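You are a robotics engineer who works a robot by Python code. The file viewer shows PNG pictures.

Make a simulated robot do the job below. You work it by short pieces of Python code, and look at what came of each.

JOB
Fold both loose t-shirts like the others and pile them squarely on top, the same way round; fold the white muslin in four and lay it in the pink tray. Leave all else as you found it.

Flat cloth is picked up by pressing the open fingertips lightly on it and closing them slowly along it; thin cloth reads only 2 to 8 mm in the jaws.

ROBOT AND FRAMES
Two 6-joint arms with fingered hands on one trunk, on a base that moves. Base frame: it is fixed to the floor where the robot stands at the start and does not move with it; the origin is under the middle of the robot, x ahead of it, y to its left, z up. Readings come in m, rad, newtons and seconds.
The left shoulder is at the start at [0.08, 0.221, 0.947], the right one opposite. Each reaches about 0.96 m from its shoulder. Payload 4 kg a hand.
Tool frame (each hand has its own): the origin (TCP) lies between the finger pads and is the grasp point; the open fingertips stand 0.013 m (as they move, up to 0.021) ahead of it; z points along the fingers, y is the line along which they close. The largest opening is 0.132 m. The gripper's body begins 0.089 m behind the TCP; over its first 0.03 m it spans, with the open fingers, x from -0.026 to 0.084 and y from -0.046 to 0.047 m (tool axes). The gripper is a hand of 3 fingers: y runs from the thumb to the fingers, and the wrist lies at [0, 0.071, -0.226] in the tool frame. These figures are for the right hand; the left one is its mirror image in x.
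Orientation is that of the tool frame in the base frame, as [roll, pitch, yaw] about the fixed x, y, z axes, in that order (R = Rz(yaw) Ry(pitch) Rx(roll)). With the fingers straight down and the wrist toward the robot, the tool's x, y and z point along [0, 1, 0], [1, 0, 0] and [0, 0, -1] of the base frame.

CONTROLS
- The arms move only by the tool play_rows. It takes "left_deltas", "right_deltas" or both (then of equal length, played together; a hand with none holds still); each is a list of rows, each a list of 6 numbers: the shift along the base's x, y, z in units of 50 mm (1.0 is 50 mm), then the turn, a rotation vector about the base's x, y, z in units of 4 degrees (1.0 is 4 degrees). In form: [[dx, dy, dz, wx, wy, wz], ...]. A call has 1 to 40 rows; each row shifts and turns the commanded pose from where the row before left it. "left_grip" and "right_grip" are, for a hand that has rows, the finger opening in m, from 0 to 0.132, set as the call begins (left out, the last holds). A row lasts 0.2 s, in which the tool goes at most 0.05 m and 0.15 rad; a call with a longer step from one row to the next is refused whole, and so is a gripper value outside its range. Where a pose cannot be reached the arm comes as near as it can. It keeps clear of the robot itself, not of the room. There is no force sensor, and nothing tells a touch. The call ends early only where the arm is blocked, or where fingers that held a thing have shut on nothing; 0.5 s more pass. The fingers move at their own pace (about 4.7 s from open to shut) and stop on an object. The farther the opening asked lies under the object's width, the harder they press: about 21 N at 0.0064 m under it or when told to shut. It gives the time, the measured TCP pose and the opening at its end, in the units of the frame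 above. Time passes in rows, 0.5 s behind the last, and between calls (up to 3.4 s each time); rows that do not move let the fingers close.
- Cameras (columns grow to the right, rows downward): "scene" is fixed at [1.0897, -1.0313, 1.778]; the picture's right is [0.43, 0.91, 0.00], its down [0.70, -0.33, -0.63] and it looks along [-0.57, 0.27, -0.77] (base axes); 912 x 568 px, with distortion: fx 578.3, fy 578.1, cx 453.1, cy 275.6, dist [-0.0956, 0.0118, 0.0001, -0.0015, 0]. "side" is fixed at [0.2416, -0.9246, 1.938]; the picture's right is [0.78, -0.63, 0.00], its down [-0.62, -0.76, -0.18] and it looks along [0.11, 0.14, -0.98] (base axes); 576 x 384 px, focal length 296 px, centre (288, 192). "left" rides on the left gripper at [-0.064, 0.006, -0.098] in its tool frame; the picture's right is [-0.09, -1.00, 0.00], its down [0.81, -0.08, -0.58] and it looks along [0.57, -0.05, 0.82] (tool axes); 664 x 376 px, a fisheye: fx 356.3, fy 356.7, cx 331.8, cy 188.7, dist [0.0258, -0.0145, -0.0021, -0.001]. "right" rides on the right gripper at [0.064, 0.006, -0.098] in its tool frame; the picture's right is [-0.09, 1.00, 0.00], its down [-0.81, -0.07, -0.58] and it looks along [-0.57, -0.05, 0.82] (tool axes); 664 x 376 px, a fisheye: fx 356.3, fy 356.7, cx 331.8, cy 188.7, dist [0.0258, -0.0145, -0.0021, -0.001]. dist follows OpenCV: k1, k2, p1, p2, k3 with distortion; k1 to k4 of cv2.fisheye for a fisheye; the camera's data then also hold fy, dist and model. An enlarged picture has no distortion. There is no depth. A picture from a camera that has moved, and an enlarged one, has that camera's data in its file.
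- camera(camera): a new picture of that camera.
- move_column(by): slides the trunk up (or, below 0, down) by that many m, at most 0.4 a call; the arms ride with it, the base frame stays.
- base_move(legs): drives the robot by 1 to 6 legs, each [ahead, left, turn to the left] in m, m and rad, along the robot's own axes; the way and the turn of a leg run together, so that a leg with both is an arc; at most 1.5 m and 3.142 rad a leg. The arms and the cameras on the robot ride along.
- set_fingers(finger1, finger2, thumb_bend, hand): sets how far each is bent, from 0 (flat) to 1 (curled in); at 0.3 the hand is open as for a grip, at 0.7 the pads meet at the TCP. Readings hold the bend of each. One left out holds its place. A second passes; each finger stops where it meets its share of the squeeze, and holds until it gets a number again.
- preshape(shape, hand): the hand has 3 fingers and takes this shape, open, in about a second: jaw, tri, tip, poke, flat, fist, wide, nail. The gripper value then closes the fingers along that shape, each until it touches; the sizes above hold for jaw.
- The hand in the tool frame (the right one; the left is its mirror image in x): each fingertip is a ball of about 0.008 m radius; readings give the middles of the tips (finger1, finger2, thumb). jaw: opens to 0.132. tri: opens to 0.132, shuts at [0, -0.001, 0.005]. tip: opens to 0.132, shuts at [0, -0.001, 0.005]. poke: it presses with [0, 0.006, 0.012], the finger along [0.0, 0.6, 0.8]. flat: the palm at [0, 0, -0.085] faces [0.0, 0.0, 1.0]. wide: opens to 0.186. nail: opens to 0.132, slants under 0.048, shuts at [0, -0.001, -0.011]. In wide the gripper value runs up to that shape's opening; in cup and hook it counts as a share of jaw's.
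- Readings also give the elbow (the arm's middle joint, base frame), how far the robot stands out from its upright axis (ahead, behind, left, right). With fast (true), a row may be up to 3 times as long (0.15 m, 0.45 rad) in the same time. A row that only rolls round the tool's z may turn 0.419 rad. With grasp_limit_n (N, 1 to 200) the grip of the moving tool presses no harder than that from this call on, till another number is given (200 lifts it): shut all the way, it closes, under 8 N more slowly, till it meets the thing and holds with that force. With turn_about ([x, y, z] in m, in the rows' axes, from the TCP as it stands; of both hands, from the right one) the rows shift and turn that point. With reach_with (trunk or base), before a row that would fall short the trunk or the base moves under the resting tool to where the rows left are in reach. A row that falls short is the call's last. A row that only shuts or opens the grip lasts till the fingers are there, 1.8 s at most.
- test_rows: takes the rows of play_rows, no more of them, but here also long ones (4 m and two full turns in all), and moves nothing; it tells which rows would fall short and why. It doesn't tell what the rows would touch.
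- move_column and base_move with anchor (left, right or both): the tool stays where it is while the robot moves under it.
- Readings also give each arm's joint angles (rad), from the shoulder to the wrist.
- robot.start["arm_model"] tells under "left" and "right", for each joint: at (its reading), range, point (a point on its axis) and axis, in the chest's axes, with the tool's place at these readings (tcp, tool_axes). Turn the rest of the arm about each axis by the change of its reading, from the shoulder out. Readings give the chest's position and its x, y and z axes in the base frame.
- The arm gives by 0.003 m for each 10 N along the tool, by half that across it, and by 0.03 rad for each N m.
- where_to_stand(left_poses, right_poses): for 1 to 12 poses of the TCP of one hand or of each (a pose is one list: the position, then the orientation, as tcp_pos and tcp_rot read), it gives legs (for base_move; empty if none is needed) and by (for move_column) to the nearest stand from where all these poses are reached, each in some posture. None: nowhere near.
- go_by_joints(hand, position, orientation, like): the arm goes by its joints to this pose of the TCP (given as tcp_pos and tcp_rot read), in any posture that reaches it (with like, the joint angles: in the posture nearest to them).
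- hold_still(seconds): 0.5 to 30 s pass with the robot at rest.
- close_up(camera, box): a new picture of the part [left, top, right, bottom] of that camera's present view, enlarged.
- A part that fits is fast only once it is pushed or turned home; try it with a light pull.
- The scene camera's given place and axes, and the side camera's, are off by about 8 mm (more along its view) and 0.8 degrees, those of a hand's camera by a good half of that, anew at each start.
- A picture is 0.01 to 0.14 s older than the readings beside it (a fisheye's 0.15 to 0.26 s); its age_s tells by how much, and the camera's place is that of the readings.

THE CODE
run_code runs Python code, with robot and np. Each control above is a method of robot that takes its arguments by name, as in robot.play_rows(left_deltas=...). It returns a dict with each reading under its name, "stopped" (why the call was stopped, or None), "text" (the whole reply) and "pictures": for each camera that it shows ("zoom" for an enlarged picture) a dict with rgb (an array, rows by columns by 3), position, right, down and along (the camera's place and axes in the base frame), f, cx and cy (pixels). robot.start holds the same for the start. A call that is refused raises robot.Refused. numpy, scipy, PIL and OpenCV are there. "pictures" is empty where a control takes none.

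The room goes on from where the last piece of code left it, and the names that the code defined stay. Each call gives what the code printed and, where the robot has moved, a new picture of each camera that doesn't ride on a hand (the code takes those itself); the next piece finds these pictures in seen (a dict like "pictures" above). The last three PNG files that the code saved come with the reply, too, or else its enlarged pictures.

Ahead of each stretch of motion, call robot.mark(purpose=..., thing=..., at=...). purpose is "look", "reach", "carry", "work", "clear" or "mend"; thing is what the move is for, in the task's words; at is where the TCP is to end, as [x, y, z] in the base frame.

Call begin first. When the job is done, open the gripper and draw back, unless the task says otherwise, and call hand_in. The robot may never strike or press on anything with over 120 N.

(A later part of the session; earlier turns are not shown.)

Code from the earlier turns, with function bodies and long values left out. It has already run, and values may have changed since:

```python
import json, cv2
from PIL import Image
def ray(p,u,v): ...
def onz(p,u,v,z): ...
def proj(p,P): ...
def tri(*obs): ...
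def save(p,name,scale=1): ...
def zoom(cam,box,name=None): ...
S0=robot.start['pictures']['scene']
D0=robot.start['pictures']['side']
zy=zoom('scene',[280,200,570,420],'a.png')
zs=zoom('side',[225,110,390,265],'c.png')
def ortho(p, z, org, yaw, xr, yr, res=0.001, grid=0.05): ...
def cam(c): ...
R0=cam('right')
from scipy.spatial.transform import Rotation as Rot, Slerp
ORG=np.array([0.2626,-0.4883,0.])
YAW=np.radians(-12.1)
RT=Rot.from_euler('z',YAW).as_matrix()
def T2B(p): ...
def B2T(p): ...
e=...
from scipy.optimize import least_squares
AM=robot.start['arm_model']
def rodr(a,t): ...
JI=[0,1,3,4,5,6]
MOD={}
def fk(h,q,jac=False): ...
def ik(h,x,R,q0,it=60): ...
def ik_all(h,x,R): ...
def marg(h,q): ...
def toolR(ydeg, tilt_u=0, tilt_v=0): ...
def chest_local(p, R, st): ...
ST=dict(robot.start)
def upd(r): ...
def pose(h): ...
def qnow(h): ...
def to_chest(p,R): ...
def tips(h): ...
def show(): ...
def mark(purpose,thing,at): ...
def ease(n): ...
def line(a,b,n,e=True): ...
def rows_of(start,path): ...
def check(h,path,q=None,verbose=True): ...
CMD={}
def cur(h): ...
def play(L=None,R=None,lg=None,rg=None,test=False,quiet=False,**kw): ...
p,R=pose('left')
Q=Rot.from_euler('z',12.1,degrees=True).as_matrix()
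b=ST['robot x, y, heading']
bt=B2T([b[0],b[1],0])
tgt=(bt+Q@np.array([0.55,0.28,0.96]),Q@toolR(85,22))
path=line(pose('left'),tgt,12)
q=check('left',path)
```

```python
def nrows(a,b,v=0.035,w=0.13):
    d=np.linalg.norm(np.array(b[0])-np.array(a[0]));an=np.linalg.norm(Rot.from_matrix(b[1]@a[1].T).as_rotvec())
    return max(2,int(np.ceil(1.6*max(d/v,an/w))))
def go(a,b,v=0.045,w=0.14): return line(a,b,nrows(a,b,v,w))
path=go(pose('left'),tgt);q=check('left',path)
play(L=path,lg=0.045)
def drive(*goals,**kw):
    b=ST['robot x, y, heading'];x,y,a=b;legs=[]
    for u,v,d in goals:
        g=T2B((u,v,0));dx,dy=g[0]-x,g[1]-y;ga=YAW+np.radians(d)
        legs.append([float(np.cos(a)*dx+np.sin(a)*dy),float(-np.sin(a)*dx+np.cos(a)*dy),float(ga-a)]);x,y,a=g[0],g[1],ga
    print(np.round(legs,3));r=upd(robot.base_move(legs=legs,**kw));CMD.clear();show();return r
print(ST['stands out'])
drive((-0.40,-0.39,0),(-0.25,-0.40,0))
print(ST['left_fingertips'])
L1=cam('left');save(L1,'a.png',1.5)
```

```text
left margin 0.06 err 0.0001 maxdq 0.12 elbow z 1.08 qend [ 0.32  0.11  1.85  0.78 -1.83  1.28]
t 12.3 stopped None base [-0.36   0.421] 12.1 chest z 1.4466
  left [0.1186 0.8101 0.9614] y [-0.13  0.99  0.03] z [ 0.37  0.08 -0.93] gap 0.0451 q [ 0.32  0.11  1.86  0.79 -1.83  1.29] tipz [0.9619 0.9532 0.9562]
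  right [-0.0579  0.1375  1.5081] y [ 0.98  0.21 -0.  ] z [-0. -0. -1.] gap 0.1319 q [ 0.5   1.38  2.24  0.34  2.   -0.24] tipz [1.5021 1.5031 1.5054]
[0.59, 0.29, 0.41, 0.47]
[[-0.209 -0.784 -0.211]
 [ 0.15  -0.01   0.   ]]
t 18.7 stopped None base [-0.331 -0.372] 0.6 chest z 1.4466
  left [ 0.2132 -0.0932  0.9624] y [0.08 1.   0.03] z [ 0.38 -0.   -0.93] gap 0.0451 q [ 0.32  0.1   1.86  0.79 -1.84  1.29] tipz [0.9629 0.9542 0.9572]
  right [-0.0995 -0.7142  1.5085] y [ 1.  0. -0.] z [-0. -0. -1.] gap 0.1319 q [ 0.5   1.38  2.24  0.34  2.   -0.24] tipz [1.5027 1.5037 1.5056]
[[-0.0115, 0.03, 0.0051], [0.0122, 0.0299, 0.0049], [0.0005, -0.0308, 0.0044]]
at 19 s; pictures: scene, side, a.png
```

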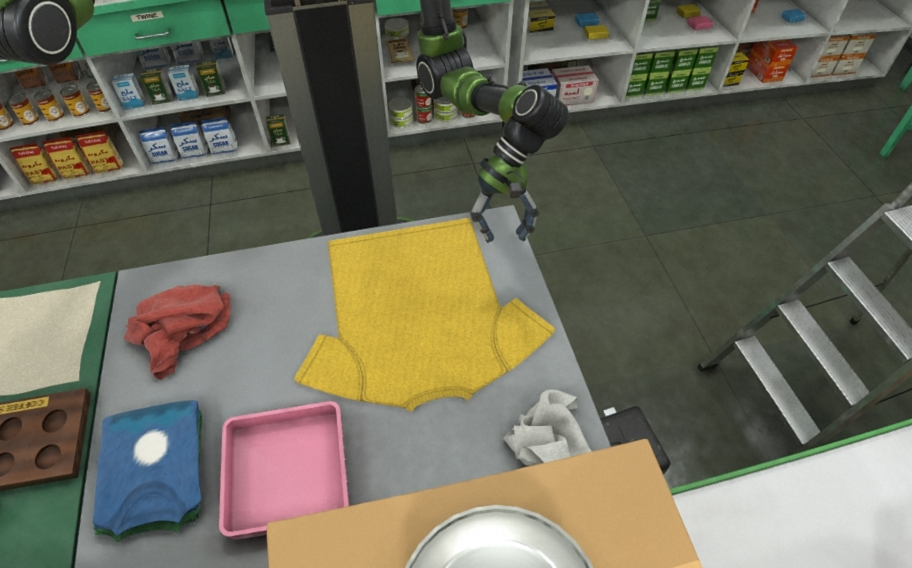

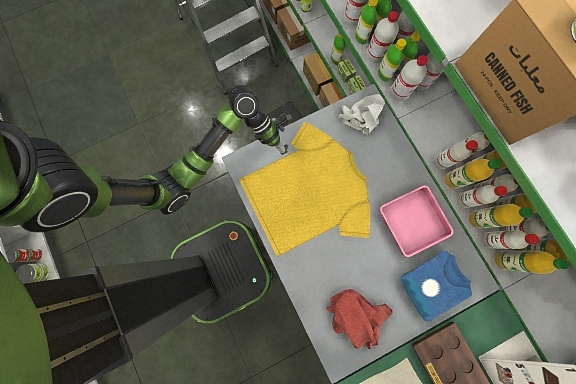

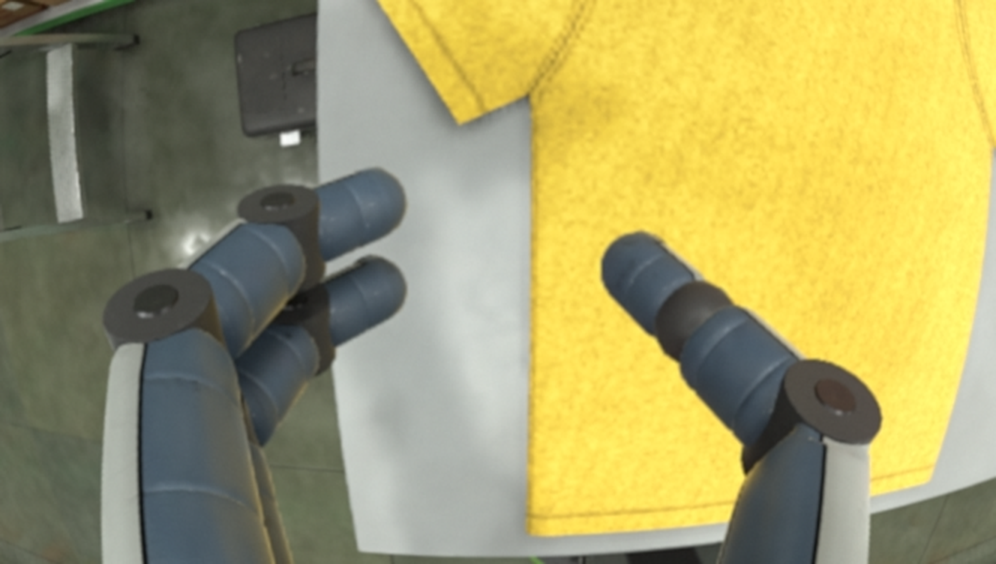

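```python
def overlay(p,P,name,scale=1,r=0.008):
    im=np.ascontiguousarray(cv2.resize(p['rgb'],None,fx=scale,fy=scale,interpolation=cv2.INTER_CUBIC))
    P=np.atleast_2d(P);uv=proj(p,P)
    for X,(u,v) in zip(P,uv):
        rr=r*p['f']/np.linalg.norm(X-p['position'])*scale
        c=(int(round((u+.5)*scale-.5)),int(round((v+.5)*scale-.5)))
        cv2.circle(im,c,max(2,int(round(rr))),(255,0,0),1);cv2.circle(im,c,1,(255,0,0),-1)
    Image.fromarray(im).save(name);print(np.round(uv*scale,1).tolist())
TL1=T2B(tips('left'))
z1=zoom('scene',[440,170,592,265]);z2=zoom('side',[235,105,331,169])
overlay(z1,TL1,'a.png');overlay(z2,TL1,'b.png',1.5);overlay(L1,TL1,'c.png',1.5)
```

```text
[[478.9, 447.7], [462.2, 416.1], [285.2, 454.3]]
[[407.5, 227.5], [355.4, 256.2], [439.9, 381.7]]
[[364.0, 196.1], [368.2, 285.5], [628.1, 266.0]]
at 19 s; pictures: a.png, b.png, c.png
```

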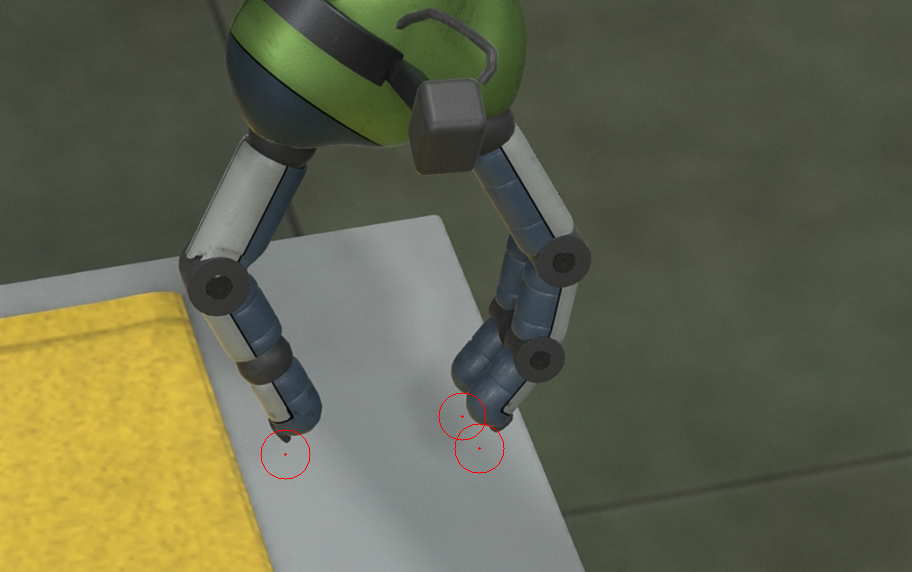

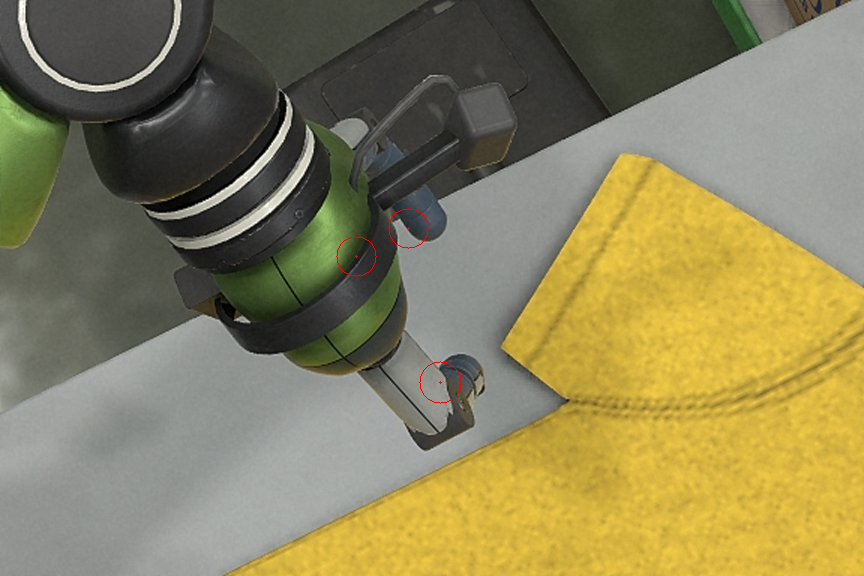

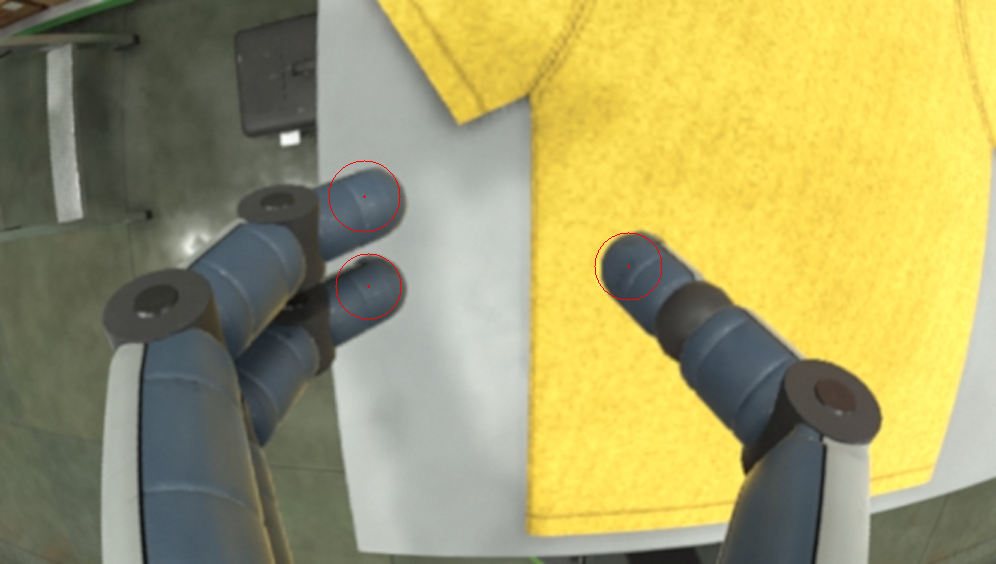

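```python
CAL={c:np.zeros(6) for c in('scene','side','left','right')}
def fix(p,c,par=None):
    par=CAL[c] if par is None else par
    A=np.stack([p['right'],p['down'],p['along']],1)
    A2=A@Rot.from_rotvec(par[3:]).as_matrix();q=dict(p)
    q['position']=np.array(p['position'])+A@par[:3];q['right'],q['down'],q['along']=A2.T
    return q
s=lambda u,v,k=1.5:((u+.5)/k-.5,(v+.5)/k-.5)
KNOWN=[(TL1[0],z1,'scene',(490,402)),(TL1[1],z1,'scene',(475,371)),(TL1[2],z1,'scene',(297,411)),
 (TL1[0],z2,'side',s(426,221)),(TL1[2],z2,'side',s(464,374)),
 (TL1[0],L1,'left',s(371,202)),(TL1[1],L1,'left',s(373,289)),(TL1[2],L1,'left',s(636,266))]
FE={'corner':(0,[(z1,'scene',(440,214)),(zs,'side',(76,117)),(L1,'left',s(359,551)),(R0,'right',s(537,263))]),
'hemL':(.002,[(z1,'scene',(180,292)),(zs,'side',(119,172)),(L1,'left',s(528,533)),(R0,'right',s(545,386))]),
'hemR':(.002,[(zy,'scene',(208,108)),(zs,'side',(213,363)),(L1,'left',s(932,483))]),
'cuffL':(.002,[(zy,'scene',(691,254)),(z2,'side',s(501,347)),(L1,'left',s(459,125))]),
'pitL':(.002,[(zy,'scene',(654,277)),(z2,'side',s(567,401)),(L1,'left',s(531,95))]),
'pitR':(.002,[(zy,'scene',(236,357)),(zs,'side',(367,285)),(L1,'left',s(993,146))]),
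'tipL':(.002,[(zy,'scene',(792,335)),(zs,'side',(282,30))]),
'cuffR':(.002,[(zy,'scene',(186,347)),(zs,'side',(368,311))]),
'tipR':(.002,[(zy,'scene',(118,464)),(zs,'side',(441,317))]),
'neckR':(.002,[(zy,'scene',(423,548)),(zs,'side',(434,165))]),
'neckL':(.002,[(zy,'scene',(571,518)),(zs,'side',(402,107))]),
'corner2':(0,[(S0,'scene',(118,271)),(D0,'side',(333,383))])}
def bundle(zfix=None):
    names=list(FE);cs=list(CAL)
    x0=np.r_[np.concatenate([CAL[c] for c in cs]),0.825,np.concatenate([onz(FE[n][1][0][0],*FE[n][1][0][2],0.825)[:2] for n in names])]
    def res(x):
        r=[];par={c:x[6*i:6*i+6] for i,c in enumerate(cs)}
        for c in cs:
            k=1 if c in('scene','side') else 0.5
            r+=list(par[c][:3]/(np.array([.005,.005,.010])*k))+list(par[c][3:]/(np.radians(.55)*k))
        def e(X,p,c,uv,sg):
            q=fix(p,c,par[c]);d=np.linalg.norm(X-q['position'])
            return list((proj(q,X)[0]-uv)/np.hypot(1.0,sg*p['f']/d))
        for X,p,c,uv in KNOWN:r+=e(X,p,c,uv,0.001)
        for i,n in enumerate(names):
            X=np.r_[x[25+2*i:27+2*i],x[24]+FE[n][0]]
            for p,c,uv in FE[n][1]:r+=e(X,p,c,uv,0.001)
        if zfix: r.append((x[24]-zfix)/0.0005)
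        return np.array(r)
    o=least_squares(res,x0,x_scale=0.01)
    cov=np.linalg.inv(o.jac.T@o.jac)
    print('cost',2*o.cost,len(o.fun)-len(x0),'zt',o.x[24],'+-',np.sqrt(cov[24,24]))
    for i,c in enumerate(cs):
        CAL[c]=o.x[6*i:6*i+6];print(c,np.round(CAL[c][:3]*1000,1),np.round(np.degrees(CAL[c][3:]),2))
    return {n:np.r_[o.x[25+2*i:27+2*i],o.x[24]] for i,n in enumerate(names)},o
F,o=bundle()
for n in F:print(n,np.round(B2T(F[n]),4))
print(np.round(o.fun[24:],1))
```

```text
cost 27.092528005743354 55 zt 0.7999040319500005 +- 0.0017127765066092145
scene [ 2.3 -0.1 -5.9] [-0.8  -0.34 -0.31]
side [-1.3  0.7 -0.6] [-0.11 -0.41  0.08]
left [-1.  -0.3  0.1] [ 0.18 -0.38  0.23]
right [0.6 1.4 1.8] [-0.07  0.01  0.06]
corner [-0.0149  0.0034  0.7999]
hemL [ 0.0083 -0.1107  0.7999]
hemR [ 0.0076 -0.4436  0.7999]
cuffL [ 0.2554 -0.0715  0.7999]
pitL [ 0.2705 -0.1075  0.7999]
pitR [ 0.2729 -0.4448  0.7999]
tipL [ 0.3489 -0.0168  0.7999]
cuffR [ 0.2549 -0.4818  0.7999]
tipR [ 0.3477 -0.5392  0.7999]
neckR [ 0.4607 -0.3301  0.7999]
neckL [ 0.4617 -0.2224  0.7999]
corner2 [-0.0127 -0.9196  0.7999]
[ 0.6  0.3  0.2  0.1  0.6 -0.7  1.1 -0.  -0.7  0.4  0.2 -0.4  0.7  0.
  0.1  0.6 -0.1 -0.5 -0.2  0.3 -0.6  0.2  0.7  0.7 -0.3  0.9 -0.2  0.
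 -0.3  0.  -0.6 -0.5 -0.4  0.1 -0.3  0.2 -0.9 -0.6 -0.   0.1 -0.4  0.2
 -0.1 -0.4 -0.3 -0.1  0.1  0.1 -0.5 -0.1 -0.3  0.1 -0.2 -1.   0.8  0.3
 -0.1  0.4 -0.5  0.  -0.1 -0.1  0.1 -0.2 -0.5  0.7 -1.2 -0.3  0.3 -0.9
  1.4  0.   0.  -0.5  0.7 -0.2  0.4  0.2  0.1  0.5]
at 19 s; pictures: none, as the robot has not moved
```

```python
ZT=0.800
def Z(c,box,name=None,scale=1):
    p=fix(zoom(c,box),c)
    if name: save(p,name,scale)
    return p
def C(c): return fix(cam(c),c)
def at(p,u,v,z=None,k=1):
    u,v=s(u,v,k);return np.round(B2T(onz(p,u,v,ZT+.002 if z is None else z)),4)
def T3(*o):
    X,e=tri(*o);return np.round(B2T(X),4),round(float(max(e)),4)
def top(p,z,ur,vr,res,name=None,grid=0.05):
    im=ortho(p,z,ORG,YAW,ur,vr,res,grid)
    if name: save(im,name)
    return im
pa=Z('scene',[80,385,370,560],'a.png');pb=Z('side',[370,175,490,330],'b.png',1.6)
pc=Z('side',[390,245,485,325],'c.png',1.6)
```

```text
at 19 s; pictures: a.png, b.png, c.png
```

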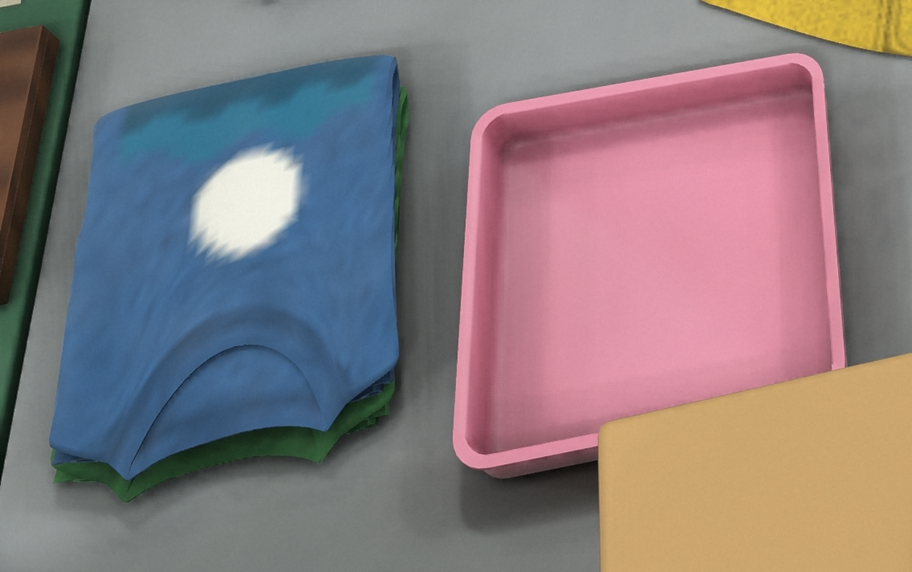

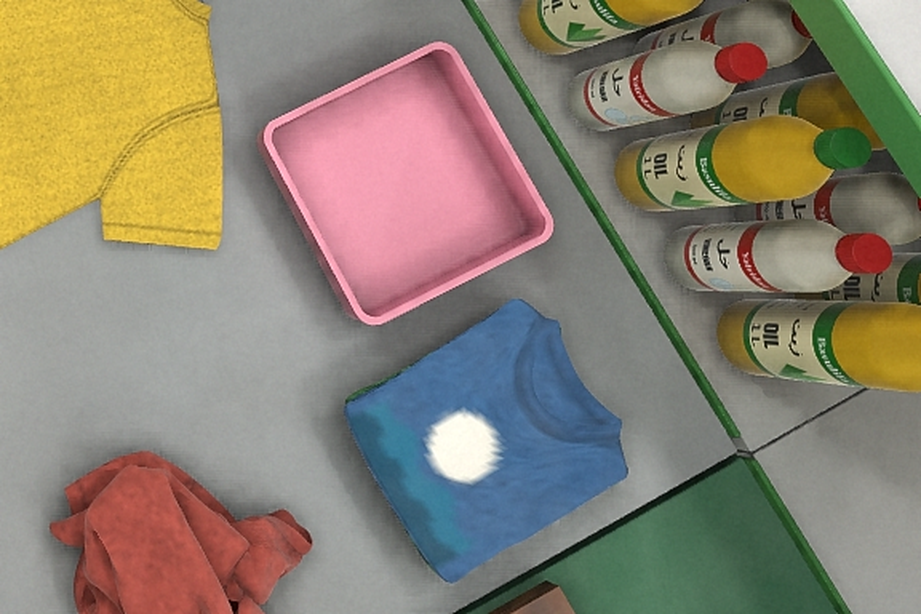

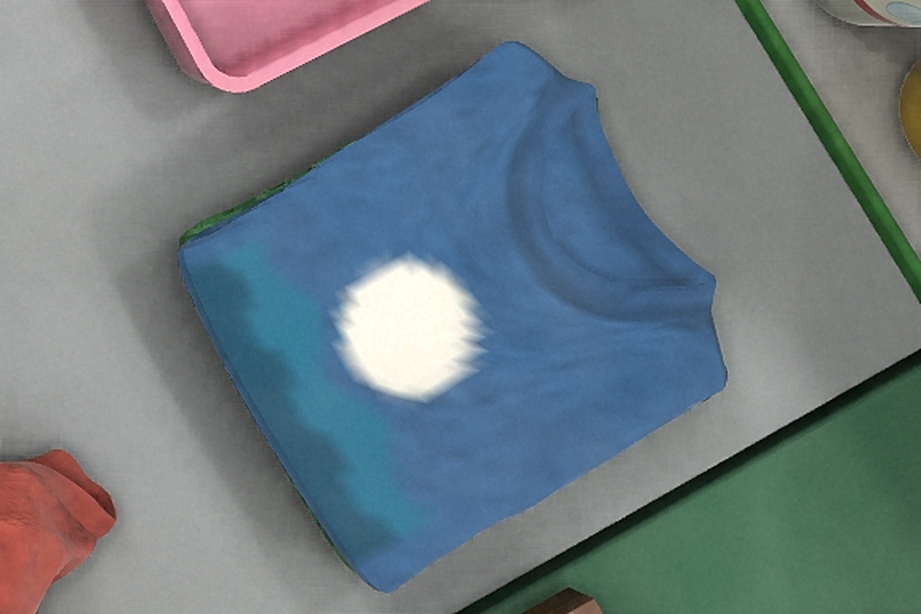

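```python
for n,a,b in[('nearL',(396,57),(183,254)),('nearR',(96,122),(389,592)),('shL',(397,362),(511,41)),('shR',(51,445),(727,383)),('neckL',(327,431),(595,88)),('neckR',(129,479),(716,280)),('dot',(247,203),(410,328))]:
    print(n,T3((pa,*a),(pc,*s(*b,1.6))))
for n,a,b in[('tray nearL',(816,59),(264,128)),('tray nearR',(480,112),(369,323)),('tray farR',(461,461),(551,232))]:
    print(n,T3((pa,*a),(pb,*s(*b,1.6))))
print(at(pb,*(447,43),0.85,1.6), 'table far',at(pb,733,455,0.8,1.6))
top(fix(S0,'scene'),ZT+.002,(-0.05,0.7),(-0.95,0.05),0.001,'a.png')
for h,p,yd,tu in[('left',(0.31,-0.06,0.81),120,0),('left',(0.31,-0.06,0.81),90,0),('left',(0.31,-0.2,0.95),90,0),('left',(0.31,-0.33,0.83),90,0),('right',(0.04,-0.13,0.81),-90,0),('right',(0.04,-0.25,0.83),-90,0),('left',(0.04,-0.43,0.81),90,0),('right',(0.31,-0.5,0.81),-90,0),('right',(0.31,-0.22,0.83),-90,0)]:
    print(h,p,yd,tu,[np.round(q,2).tolist() for q in ik_all(h,*to_chest(p,toolR(yd,tu))) if q[4]<0])
```

```text
nearL (array([ 0.3729, -0.7124,  0.8324]), 0.0012)
nearR (array([ 0.379 , -0.8828,  0.8353]), 0.0001)
shL (array([ 0.5615, -0.7001,  0.8335]), 0.0)
shR (array([ 0.566 , -0.8764,  0.8347]), 0.0001)
neckL (array([ 0.588 , -0.7379,  0.8268]), 0.0005)
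neckR (array([ 0.5902, -0.8378,  0.8273]), 0.0004)
dot (array([ 0.4497, -0.7901,  0.8329]), 0.0002)
tray nearL (array([ 0.4337, -0.4581,  0.8379]), 0.0006)
tray nearR (array([ 0.4268, -0.6559,  0.8428]), 0.0006)
tray farR (array([ 0.6219, -0.6632,  0.8352]), 0.0006)
[ 0.6234 -0.4659  0.85  ] table far [ 0.6776 -0.9191  0.8   ]
left (0.31, -0.06, 0.81) 120 0 [[0.28, 0.54, 0.82, 0.72, -1.26, 1.62]]
left (0.31, -0.06, 0.81) 90 0 [[0.28, 0.76, 0.42, 0.67, -1.44, 1.11]]
left (0.31, -0.2, 0.95) 90 0 [[0.04, 0.53, 1.25, 0.71, -1.75, 1.67]]
left (0.31, -0.33, 0.83) 90 0 [[-0.19, 0.61, 0.75, 0.72, -1.29, 1.58]]
right (0.04, -0.13, 0.81) -90 0 [[-0.93, 0.32, 1.17, 0.49, -0.95, 2.32]]
right (0.04, -0.25, 0.83) -90 0 [[-0.75, 0.05, 1.57, 0.54, -1.16, 2.22]]
left (0.04, -0.43, 0.81) 90 0 [[-0.62, -0.06, 1.63, 0.6, -1.2, 2.07]]
right (0.31, -0.5, 0.81) -90 0 [[-0.04, 0.6, 0.72, 0.72, -1.35, 1.43]]
right (0.31, -0.22, 0.83) -90 0 []
at 19 s; pictures: a.png
```

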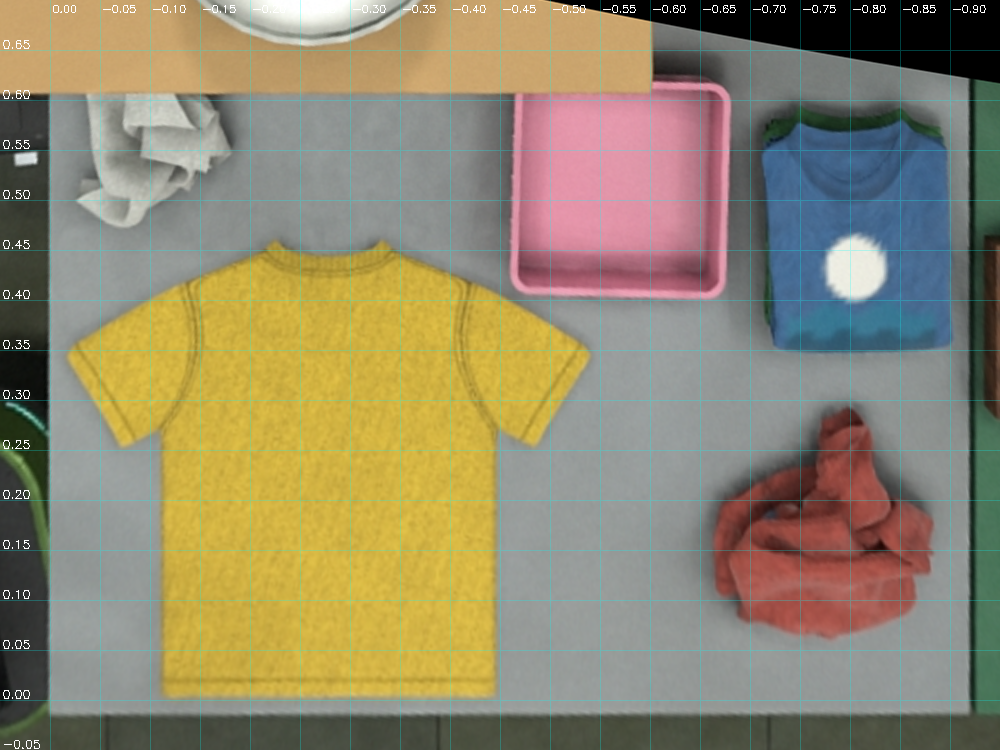

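```python
def drive(*goals,**kw):
    x,y,a=ST['robot x, y, heading'];legs=[]
    for u,v,d in goals:
        g=T2B((u,v,0));dx,dy=g[0]-x,g[1]-y;ga=YAW+np.radians(d);th=ga-a;m=a+th/2;k=1/np.sinc(th/2/np.pi)
        legs.append([float(k*(np.cos(m)*dx+np.sin(m)*dy)),float(k*(-np.sin(m)*dx+np.cos(m)*dy)),float(th)]);x,y,a=g[0],g[1],ga
    r=upd(robot.base_move(legs=legs,**kw));CMD.clear();show();return r
def hd(d): return np.array([np.cos(np.radians(d)),np.sin(np.radians(d)),0])
def joints_to(h,p,R,like=None):
    if like is None:
        sol=[q for q in ik_all(h,*to_chest(p,R)) if q[4]<0];like=max(sol,key=lambda q:marg(h,q))
    l7=np.zeros(7);l7[JI]=like
    r=upd(robot.go_by_joints(hand=h,position=[float(x) for x in T2B(p)],orientation=[float(x) for x in Rot.from_matrix(RT@R).as_euler('xyz')],like=[float(x) for x in l7]));CMD.pop(h,None);show();return r
mark('reach','yellow t-shirt, left sleeve and hem corner',(0.33,-0.055,0.85))
drive((-0.24,-0.39,0))
joints_to('right',(0.03,-0.17,0.93),toolR(-90))
tipL=B2T(F['tipL']);cufL=B2T(F['cuffL'])
e=tipL+(cufL-tipL)/np.linalg.norm(cufL-tipL)*0.038
gl=e-hd(120)*0.025;gl[2]=0.85
gr=np.array([0.032,-0.135,0.85])
PL=go(cur('left'),(gl,toolR(120)));PR=line(cur('right'),(gr,toolR(-90)),len(PL))
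check('left',PL);check('right',PR)
play(L=PL,R=PR,lg=0.032,rg=0.032)
L2=cam('left');R2=cam('right');save(L2,'a.png',1.5);save(R2,'b.png',1.5)
print(ST['left_fingertips'],ST['right_fingertips'])
```

```text
t 20.8 stopped None base [-0.245 -0.396] -0.6 chest z 1.4466
  left [ 0.3044 -0.1172  0.9629] y [0.09 1.   0.03] z [ 0.38 -0.   -0.93] gap 0.0451 q [ 0.32  0.1   1.86  0.79 -1.84  1.29] tipz [0.9634 0.9547 0.9577]
  right [-0.0152 -0.7349  1.5088] y [ 1.   -0.01 -0.  ] z [-0.  0. -1.] gap 0.1319 q [ 0.5   1.38  2.24  0.34  2.   -0.24] tipz [1.503  1.504  1.5059]
Traceback (most recent call last):
  File "code14", line 16, in <module>
    joints_to('right',(0.03,-0.17,0.93),toolR(-90))
    ~~~~~~~~~^^^^^^^^^^^^^^^^^^^^^^^^^^^^^^^^^^^^^^
  File "code14", line 13, in joints_to
    r=upd(robot.go_by_joints(hand=h,position=[float(x) for x in T2B(p)],orientation=[float(x) for x in Rot.from_matrix(RT@R).as_euler('xyz')],like=[float(x) for x in l7]));CMD.pop(h,None);show();return r
          ~~~~~~~~~~~~~~~~~~^^^^^^^^^^^^^^^^^^^^^^^^^^^^^^^^^^^^^^^^^^^^^^^^^^^^^^^^^^^^^^^^^^^^^^^^^^^^^^^^^^^^^^^^^^^^^^^^^^^^^^^^^^^^^^^^^^^^^^^^^^^^^^^^^^^^^^^^^^^^^^
Refused: it found no way there; nothing moved
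at 21 s; pictures: scene, side
```

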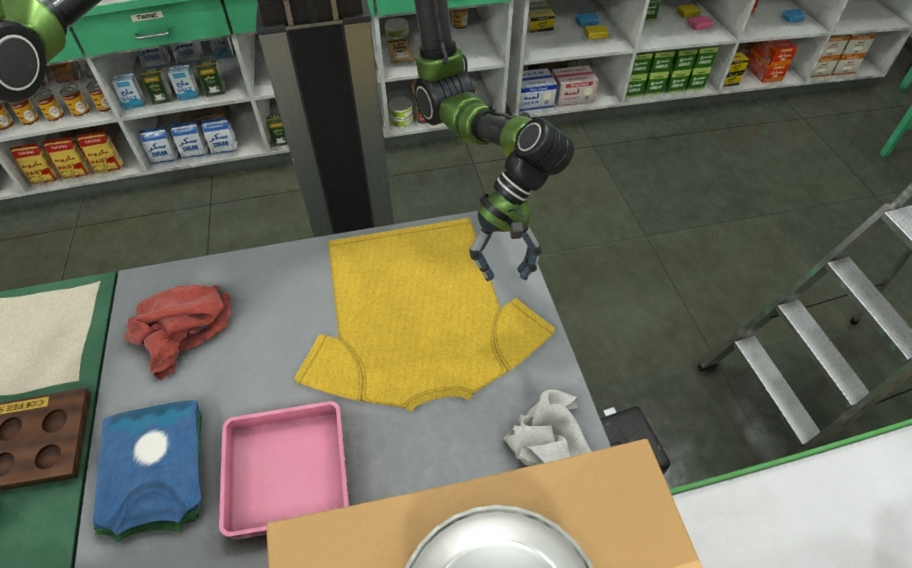

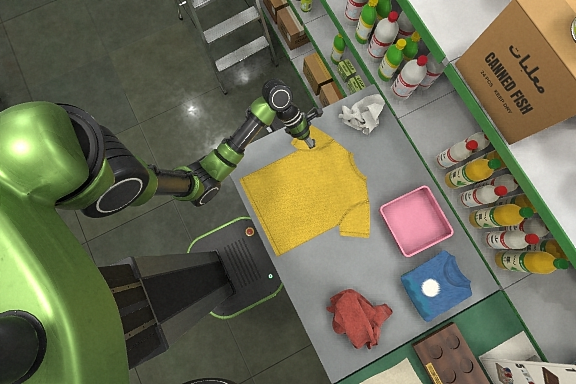

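```python
def segd(a,b,c,d):
    t=np.linspace(0,1,9)[:,None];P=a+(b-a)*t;e=d-c
    k=np.clip((P-c)@e/max(e@e,1e-9),0,1)[:,None];return np.linalg.norm(P-c-k*e,axis=1).min()
def caps(h,q):
    x,R,P=fk(h,q);sx=1 if h=='right' else -1
    pal=x+R@[0,0,-0.11];camp=x+R@[sx*0.064,0,-0.1]
    return [(P[1],P[2],0.055),(P[2],P[4],0.05),(P[4],P[4]+1e-4,0.065),(P[4],pal,0.048),(pal,x+R@[0,0,-0.035],0.03),(x+R@[0,0.055,-0.035],x+R@[0,-0.055,-0.035],0.02),(camp,camp+1e-4,0.025)]
def clear(ql,qr):
    return min(segd(a,b,c,d)-r-s_ for a,b,r in caps('left',ql) for c,d,s_ in caps('right',qr))
def sim(st,PL,PR,ql=None,qr=None,verbose=True):
    out={}
    for h,P,q in(('left',PL,ql),('right',PR,qr)):
        if P is None: continue
        if q is None:
            sol=[q for q in ik_all(h,*chest_local(*P[0],st)) if q[4]<0] or ik_all(h,*chest_local(*P[0],st))
            if not sol: print(h,'no start');return
            q=max(sol,key=lambda q:marg(h,q))
        Qs=[];E=[]
        for p,R in P:
            q,e=ik(h,*chest_local(p,R,st),q);Qs.append(q);E.append(e)
        out[h]=np.array(Qs)
        if verbose: print(' ',h,'err %.3f'%max(E),'qmin',np.round(out[h].min(0),2),'qmax',np.round(out[h].max(0),2),'elbow z %.2f'%(min(fk(h,q)[2][2][2] for q in Qs)+st[3]))
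    if len(out)==2 and verbose: print('  clear',np.round([clear(a,b) for a,b in zip(out['left'],out['right'])][::max(1,len(PL)//8)],3))
    return out
def stand():
    b=ST['robot x, y, heading'];t=B2T([b[0],b[1],0]);return (t[0],t[1],np.degrees(b[2]-YAW),ST['chest position'][2])
def arc(p0,p1,h,y0,y1,t0,t1,n,tu0=0,tu1=0):
    P=[]
    for t in ease(n):
        a=np.pi*t;k=(1-np.cos(a))/2
        p=np.array(p0)+(np.array(p1)-p0)*k;p[2]+=h*np.sin(a)
        P.append((p,toolR(y0+(y1-y0)*t,tu0+(tu1-tu0)*t,t0+(t1-t0)*t)))
    return P
for st in[stand(),(-0.31,-0.28,0,1.40),(-0.31,-0.28,0,1.36)]:
  for tl in(0,40):
    print(st,tl,'left flap')
    sim(st,arc((0.31,-0.07,0.815),(0.31,-0.31,0.825),0.09,120,60,0,tl,16),arc((0.03,-0.14,0.815),(0.03,-0.24,0.825),0.04,-90,-90,0,tl,16))
    print('right flap')
    sim(st,arc((0.03,-0.414,0.815),(0.03,-0.314,0.825),0.04,90,90,0,-tl,16),arc((0.31,-0.484,0.815),(0.31,-0.244,0.825),0.09,-120,-60,0,-tl,16))
```

```text
(np.float64(-0.24491028767674242), np.float64(-0.39562730061270446), np.float64(-0.6196630519042763), 1.4466) 0 left flap
  left err 0.000 qmin [-0.13  0.25  1.1   0.65 -1.83  1.23] qmax [ 0.37  0.39  1.53  0.72 -1.47  1.66] elbow z 1.09
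  right err 0.000 qmin [-1.13 -0.04  1.36  0.35 -1.12  2.46] qmax [-1.01  0.2   1.71  0.42 -0.94  2.59] elbow z 1.07
  clear [-0.004 -0.005 -0.007 -0.007 -0.005 -0.003  0.     0.004]
right flap
  left err 0.000 qmin [-0.7  -0.47  1.9   0.56 -1.37  1.82] qmax [-0.33 -0.33  2.1   0.67 -1.14  2.17] elbow z 1.08
  right err 0.000 qmin [-0.56  0.19  0.21  0.59 -1.48  1.27] qmax [-0.17  0.89  1.47  0.76 -1.17  2.1 ] elbow z 1.09
  clear [0.121 0.122 0.122 0.12  0.116 0.113 0.116 0.125]
(np.float64(-0.24491028767674242), np.float64(-0.39562730061270446), np.float64(-0.6196630519042763), 1.4466) 40 left flap
  left err 0.000 qmin [-0.42  0.23  0.75  0.07 -1.82  1.59] qmax [ 0.37  0.58  1.58  0.68 -1.46  1.71] elbow z 1.09
  right err 0.000 qmin [-1.12 -0.25  1.37  0.38 -0.93  1.39] qmax [-0.74  0.19  1.73  1.57 -0.77  2.55] elbow z 1.07
  clear [-0.001  0.005  0.016  0.032  0.047  0.072  0.096  0.114]
right flap
  left err 0.000 qmin [-0.69 -0.49  1.68  0.59 -1.8   1.22] qmax [ 0.31 -0.34  2.02  1.31 -1.14  2.14] elbow z 1.08
  right err 0.087 qmin [-0.75  0.19  0.28  0.15 -1.55  1.87] qmax [-0.18  0.95  1.46  0.57 -1.17  2.11] elbow z 1.09
  clear [0.122 0.125 0.127 0.131 0.147 0.152 0.118 0.102]
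(-0.31, -0.28, 0, 1.4) 0 left flap
  left err 0.000 qmin [-0.32  0.36  0.67  0.65 -1.7   1.3 ] qmax [ 0.1   0.73  1.39  0.7  -1.37  1.92] elbow z 1.06
  right err 0.000 qmin [-0.84 -0.15  1.71  0.48 -1.39  2.19] qmax [-0.63  0.02  1.96  0.57 -1.21  2.37] elbow z 1.02
  clear [0.061 0.061 0.059 0.055 0.054 0.05  0.053 0.058]
right flap
  left err 0.000 qmin [-0.83 -0.16  1.72  0.48 -1.4   2.17] qmax [-0.61  0.01  1.96  0.57 -1.22  2.37] elbow z 1.02
  right err 0.000 qmin [-0.33  0.36  0.65  0.65 -1.69  1.3 ] qmax [ 0.09  0.74  1.39  0.7  -1.37  1.93] elbow z 1.06
  clear [0.064 0.063 0.06  0.057 0.056 0.053 0.055 0.06 ]
(-0.31, -0.28, 0, 1.4) 40 left flap
  left err 0.046 qmin [-0.54  0.36  0.43  0.11 -1.74  1.69] qmax [ 0.09  0.91  1.4   0.63 -1.37  1.93] elbow z 1.06
  right err 0.000 qmin [-0.83 -0.28  1.71  0.5  -1.33  1.49] qmax [-0.23  0.02  1.94  1.42 -1.18  2.34] elbow z 1.02
  clear [0.062 0.064 0.066 0.069 0.084 0.121 0.141 0.123]
right flap
  left err 0.000 qmin [-0.82 -0.29  1.72  0.5  -1.34  1.49] qmax [-0.21  0.01  1.94  1.42 -1.19  2.34] elbow z 1.02
  right err 0.049 qmin [-0.55  0.36  0.37  0.11 -1.73  1.7 ] qmax [ 0.08  0.95  1.4   0.63 -1.36  1.94] elbow z 1.06
  clear [0.065 0.067 0.068 0.071 0.086 0.123 0.14  0.121]
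(-0.31, -0.28, 0, 1.36) 0 left flap
  left err 0.000 qmin [-0.32  0.36  0.86  0.64 -1.78  1.4 ] qmax [ 0.1   0.69  1.47  0.71 -1.47  1.99] elbow z 1.02
  right err 0.000 qmin [-0.84 -0.14  1.81  0.46 -1.5   2.25] qmax [-0.63  0.04  2.05  0.56 -1.32  2.43] elbow z 0.98
  clear [0.046 0.046 0.043 0.038 0.038 0.043 0.046 0.047]
right flap
  left err 0.000 qmin [-0.83 -0.15  1.82  0.47 -1.5   2.24] qmax [-0.61  0.03  2.06  0.56 -1.32  2.42] elbow z 0.98
  right err 0.000 qmin [-0.33  0.36  0.85  0.64 -1.77  1.4 ] qmax [ 0.09  0.69  1.47  0.71 -1.46  2.  ] elbow z 1.02
  clear [0.048 0.047 0.044 0.041 0.04  0.045 0.047 0.048]
(-0.31, -0.28, 0, 1.36) 40 left flap
  left err 0.029 qmin [-0.54  0.36  0.37  0.11 -1.84  1.7 ] qmax [ 0.09  0.97  1.49  0.62 -1.46  2.  ] elbow z 1.02
  right err 0.000 qmin [-0.83 -0.3   1.82  0.48 -1.34  1.61] qmax [-0.23  0.03  2.05  1.39 -1.27  2.4 ] elbow z 0.98
  clear [0.047 0.048 0.047 0.046 0.058 0.092 0.139 0.136]
right flap
  left err 0.000 qmin [-0.82 -0.3   1.83  0.48 -1.36  1.61] qmax [-0.21  0.02  2.05  1.39 -1.28  2.39] elbow z 0.98
  right err 0.031 qmin [-0.55  0.36  0.28  0.11 -1.83  1.71] qmax [ 0.08  1.02  1.48  0.62 -1.46  2.01] elbow z 1.02
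  clear [0.049 0.049 0.048 0.048 0.06  0.094 0.147 0.133]
at 21 s; pictures: none, as the robot has not moved
```

```python
for st in[(-0.25,-0.42,30,1.4466),(-0.25,-0.42,30,1.40),(-0.27,-0.38,35,1.40),(-0.26,-0.40,40,1.40)]:
  for tl in(35,):
    print(st,tl,'left flap')
    sim(st,arc((0.03,-0.14,0.815),(0.03,-0.24,0.825),0.04,90,90,0,tl,16),arc((0.31,-0.07,0.815),(0.31,-0.31,0.825),0.09,-60,-110,0,tl,16))
    print('right flap')
    sim(st,arc((0.03,-0.414,0.815),(0.03,-0.314,0.825),0.04,90,90,0,-tl,16),arc((0.31,-0.484,0.815),(0.31,-0.244,0.825),0.09,-120,-70,0,-tl,16))
for st in[(-0.29,-0.28,0,1.37),(-0.30,-0.28,0,1.37)]:
    print(st)
    sim(st,arc((0.31,-0.07,0.815),(0.31,-0.31,0.825),0.09,120,80,0,30,16),arc((0.03,-0.14,0.815),(0.03,-0.24,0.825),0.04,-90,-90,0,50,16))
sd=Z('side',[170,200,310,330],'a.png',1.5)
```

```text
(-0.25, -0.42, 30, 1.4466) 35 left flap
  left err 0.000 qmin [-0.89 -0.15  1.71  0.08 -1.82  1.32] qmax [-0.18 -0.1   1.91  0.66 -1.59  1.94] elbow z 1.07
right no start
right flap
  left err 0.000 qmin [-0.96 -0.15  1.48  0.66 -1.7   1.34] qmax [-0.33 -0.07  1.78  1.28 -1.32  1.93] elbow z 1.07
  right err 0.000 qmin [-0.26 -0.09  0.71  0.2  -1.64  2.04] qmax [ 0.44  0.62  1.82  0.58 -1.25  2.21] elbow z 1.07
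  clear [0.101 0.104 0.107 0.111 0.117 0.131 0.146 0.156]
(-0.25, -0.42, 30, 1.4) 35 left flap
  left err 0.000 qmin [-0.89 -0.14  1.84  0.08 -1.92  1.41] qmax [-0.18 -0.1   2.03  0.68 -1.73  1.95] elbow z 1.02
  right err 0.000 qmin [-0.28 -0.03  0.7   0.72 -1.34  1.69] qmax [ 0.31  0.7   1.73  1.28 -1.13  2.06] elbow z 1.02
  clear [0.154 0.154 0.152 0.151 0.152 0.144 0.133 0.125]
right flap
  left err 0.000 qmin [-0.96 -0.16  1.65  0.65 -1.74  1.47] qmax [-0.33 -0.07  1.91  1.3  -1.42  2.01] elbow z 1.02
  right err 0.000 qmin [-0.26 -0.08  0.95  0.2  -1.76  2.07] qmax [ 0.44  0.57  1.93  0.56 -1.36  2.25] elbow z 1.02
  clear [0.084 0.085 0.087 0.091 0.096 0.108 0.12  0.129]
(-0.27, -0.38, 35, 1.4) 35 left flap
  left err 0.000 qmin [-1.02 -0.04  1.71  0.08 -1.85  1.51] qmax [-0.39  0.04  1.92  0.69 -1.71  1.99] elbow z 1.02
  right err 0.000 qmin [-0.12 -0.03  0.96  0.7  -1.43  1.71] qmax [ 0.55  0.55  1.76  1.29 -1.28  2.  ] elbow z 1.02
  clear [0.144 0.14  0.136 0.134 0.129 0.114 0.099 0.09 ]
right flap
  left err 0.000 qmin [-1.08 -0.05  1.55  0.64 -1.63  1.5 ] qmax [-0.54  0.07  1.79  1.31 -1.39  2.03] elbow z 1.02
  right err 0.000 qmin [-0.09 -0.07  1.13  0.19 -1.81  2.01] qmax [ 0.68  0.45  1.95  0.61 -1.45  2.15] elbow z 1.02
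  clear [0.051 0.052 0.054 0.059 0.067 0.081 0.095 0.105]
(-0.26, -0.4, 40, 1.4) 35 left flap
  left err 0.000 qmin [-1.04 -0.01  1.71  0.09 -1.88  1.46] qmax [-0.42  0.04  1.89  0.69 -1.72  1.92] elbow z 1.03
  right err 0.000 qmin [-0.06 -0.09  1.05  0.7  -1.42  1.75] qmax [ 0.63  0.5   1.82  1.28 -1.27  2.03] elbow z 1.02
  clear [0.148 0.145 0.142 0.14  0.134 0.118 0.103 0.093]
right flap
  left err 0.000 qmin [-1.1  -0.03  1.52  0.66 -1.69  1.48] qmax [-0.56  0.06  1.78  1.3  -1.43  1.98] elbow z 1.02
  right err 0.000 qmin [-0.03 -0.12  1.21  0.19 -1.82  2.02] qmax [ 0.77  0.4   2.01  0.61 -1.45  2.18] elbow z 1.02
  clear [0.052 0.053 0.056 0.062 0.072 0.084 0.097 0.105]
(-0.29, -0.28, 0, 1.37)
  left err 0.000 qmin [-0.52  0.3   0.79  0.2  -1.73  1.93] qmax [ 0.1   0.72  1.58  0.62 -1.46  2.08] elbow z 1.02
  right err 0.000 qmin [-0.87 -0.35  1.75  0.47 -1.4   1.42] qmax [-0.17 -0.01  2.04  1.6  -1.18  2.42] elbow z 0.99
  clear [0.047 0.05  0.052 0.056 0.069 0.091 0.112 0.128]
(-0.3, -0.28, 0, 1.37)
  left err 0.000 qmin [-0.51  0.33  0.7   0.2  -1.72  1.92] qmax [ 0.09  0.76  1.54  0.62 -1.45  2.07] elbow z 1.03
  right err 0.000 qmin [-0.85 -0.32  1.74  0.48 -1.41  1.43] qmax [-0.17  0.    2.02  1.6  -1.2   2.4 ] elbow z 0.99
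  clear [0.049 0.052 0.055 0.058 0.071 0.094 0.117 0.135]
at 21 s; pictures: a.png
```

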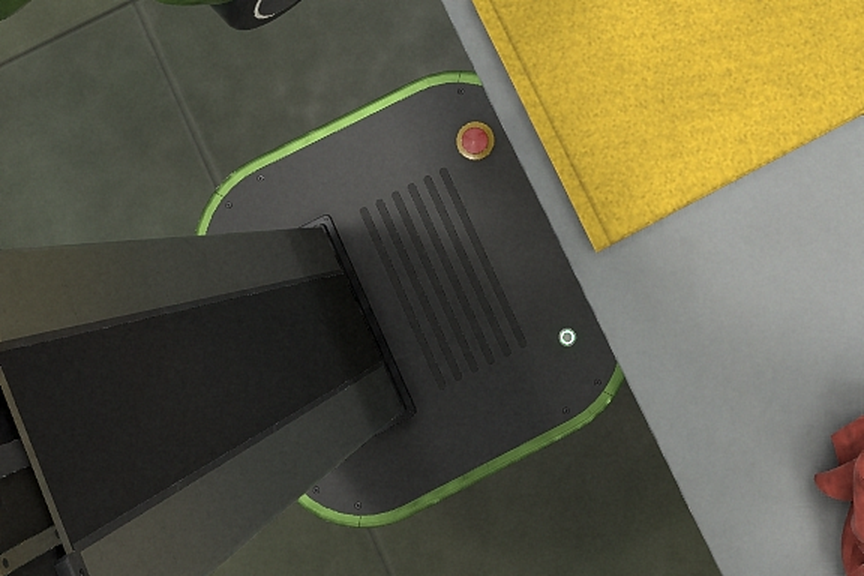

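```python
mark('reach','yellow t-shirt, left sleeve and hem corner',(0.30,-0.06,0.85))
drive((-0.255,-0.39,28))
upd(robot.move_column(by=-0.04));CMD.clear()
joints_to('right',(0.26,-0.20,0.96),toolR(-65))
tipL=B2T(F['tipL']);cufL=B2T(F['cuffL'])
e=tipL+(cufL-tipL)/np.linalg.norm(cufL-tipL)*0.038
gr=e-hd(120)*0.025;gr[2]=0.845
gl=np.array([0.032,-0.135,0.845])
PL=go(cur('left'),(gl,toolR(90)));PR=line(cur('right'),(gr,toolR(-60)),len(PL))
sim(stand(),PL,PR,qnow('left'),qnow('right'))
play(L=PL,R=PR,lg=0.032,rg=0.032)
L2=cam('left');R2=cam('right');save(L2,'a.png',1.5);save(R2,'b.png',1.5)
print(ST['left_fingertips'],ST['right_fingertips'])
```

```text
t 23.1 stopped None base [-0.25  -0.387] 27.7 chest z 1.4466
  left [0.101  0.1163 0.9618] y [-0.39  0.92  0.03] z [ 0.33  0.17 -0.93] gap 0.0451 q [ 0.32  0.1   1.86  0.79 -1.84  1.29] tipz [0.9623 0.9536 0.9566]
  right [ 0.1124 -0.5787  1.5086] y [ 0.89  0.46 -0.  ] z [-0. -0. -1.] gap 0.1319 q [ 0.5   1.38  2.24  0.34  2.   -0.24] tipz [1.5026 1.5036 1.5059]
t 31.1 stopped None base [-0.25  -0.387] 27.7 chest z 1.4062
  left [0.1009 0.1165 0.9216] y [-0.39  0.92  0.03] z [ 0.33  0.17 -0.93] gap 0.0451 q [ 0.32  0.1   1.86  0.79 -1.84  1.29] tipz [0.922  0.9134 0.9164]
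  right [ 0.2604 -0.1992  0.9599] y [ 0.42 -0.91 -0.  ] z [-0.  0. -1.] gap 0.1319 q [-0.16  0.29  1.78  0.71 -1.82  2.05] tipz [0.954  0.9551 0.957 ]
  left err 0.000 qmin [-0.2  -0.14  1.86  0.72 -1.94  1.29] qmax [ 0.31  0.09  1.96  0.78 -1.85  1.51] elbow z 1.03
  right err 0.000 qmin [-0.28  0.3   0.68  0.68 -1.79  1.67] qmax [-0.18  0.74  1.73  0.7  -1.3   2.04] elbow z 1.06
  clear [0.197 0.182 0.165 0.153 0.14  0.136 0.14  0.151 0.163 0.159]
t 34.5 stopped None base [-0.25  -0.387] 27.7 chest z 1.4062
  left [ 0.033  -0.1354  0.8454] y [-0.  1. -0.] z [ 0. -0. -1.] gap 0.0311 q [-0.21 -0.14  1.94  0.72 -1.92  1.52] tipz [0.8401 0.8391 0.842 ]
  right [ 0.3284 -0.0585  0.8447] y [ 0.5  -0.87  0.  ] z [ 0. -0. -1.] gap 0.0315 q [-0.28  0.72  0.73  0.7  -1.32  1.68] tipz [0.8394 0.8394 0.8404]
[[-0.0117, 0.0237, 0.0053], [0.0121, 0.0236, 0.0062], [-0.0003, -0.0254, 0.0034]] [[0.0124, 0.0242, 0.0054], [-0.0114, 0.0234, 0.0054], [0.0003, -0.0256, 0.0042]]
at 35 s; pictures: scene, side, a.png, b.png
```

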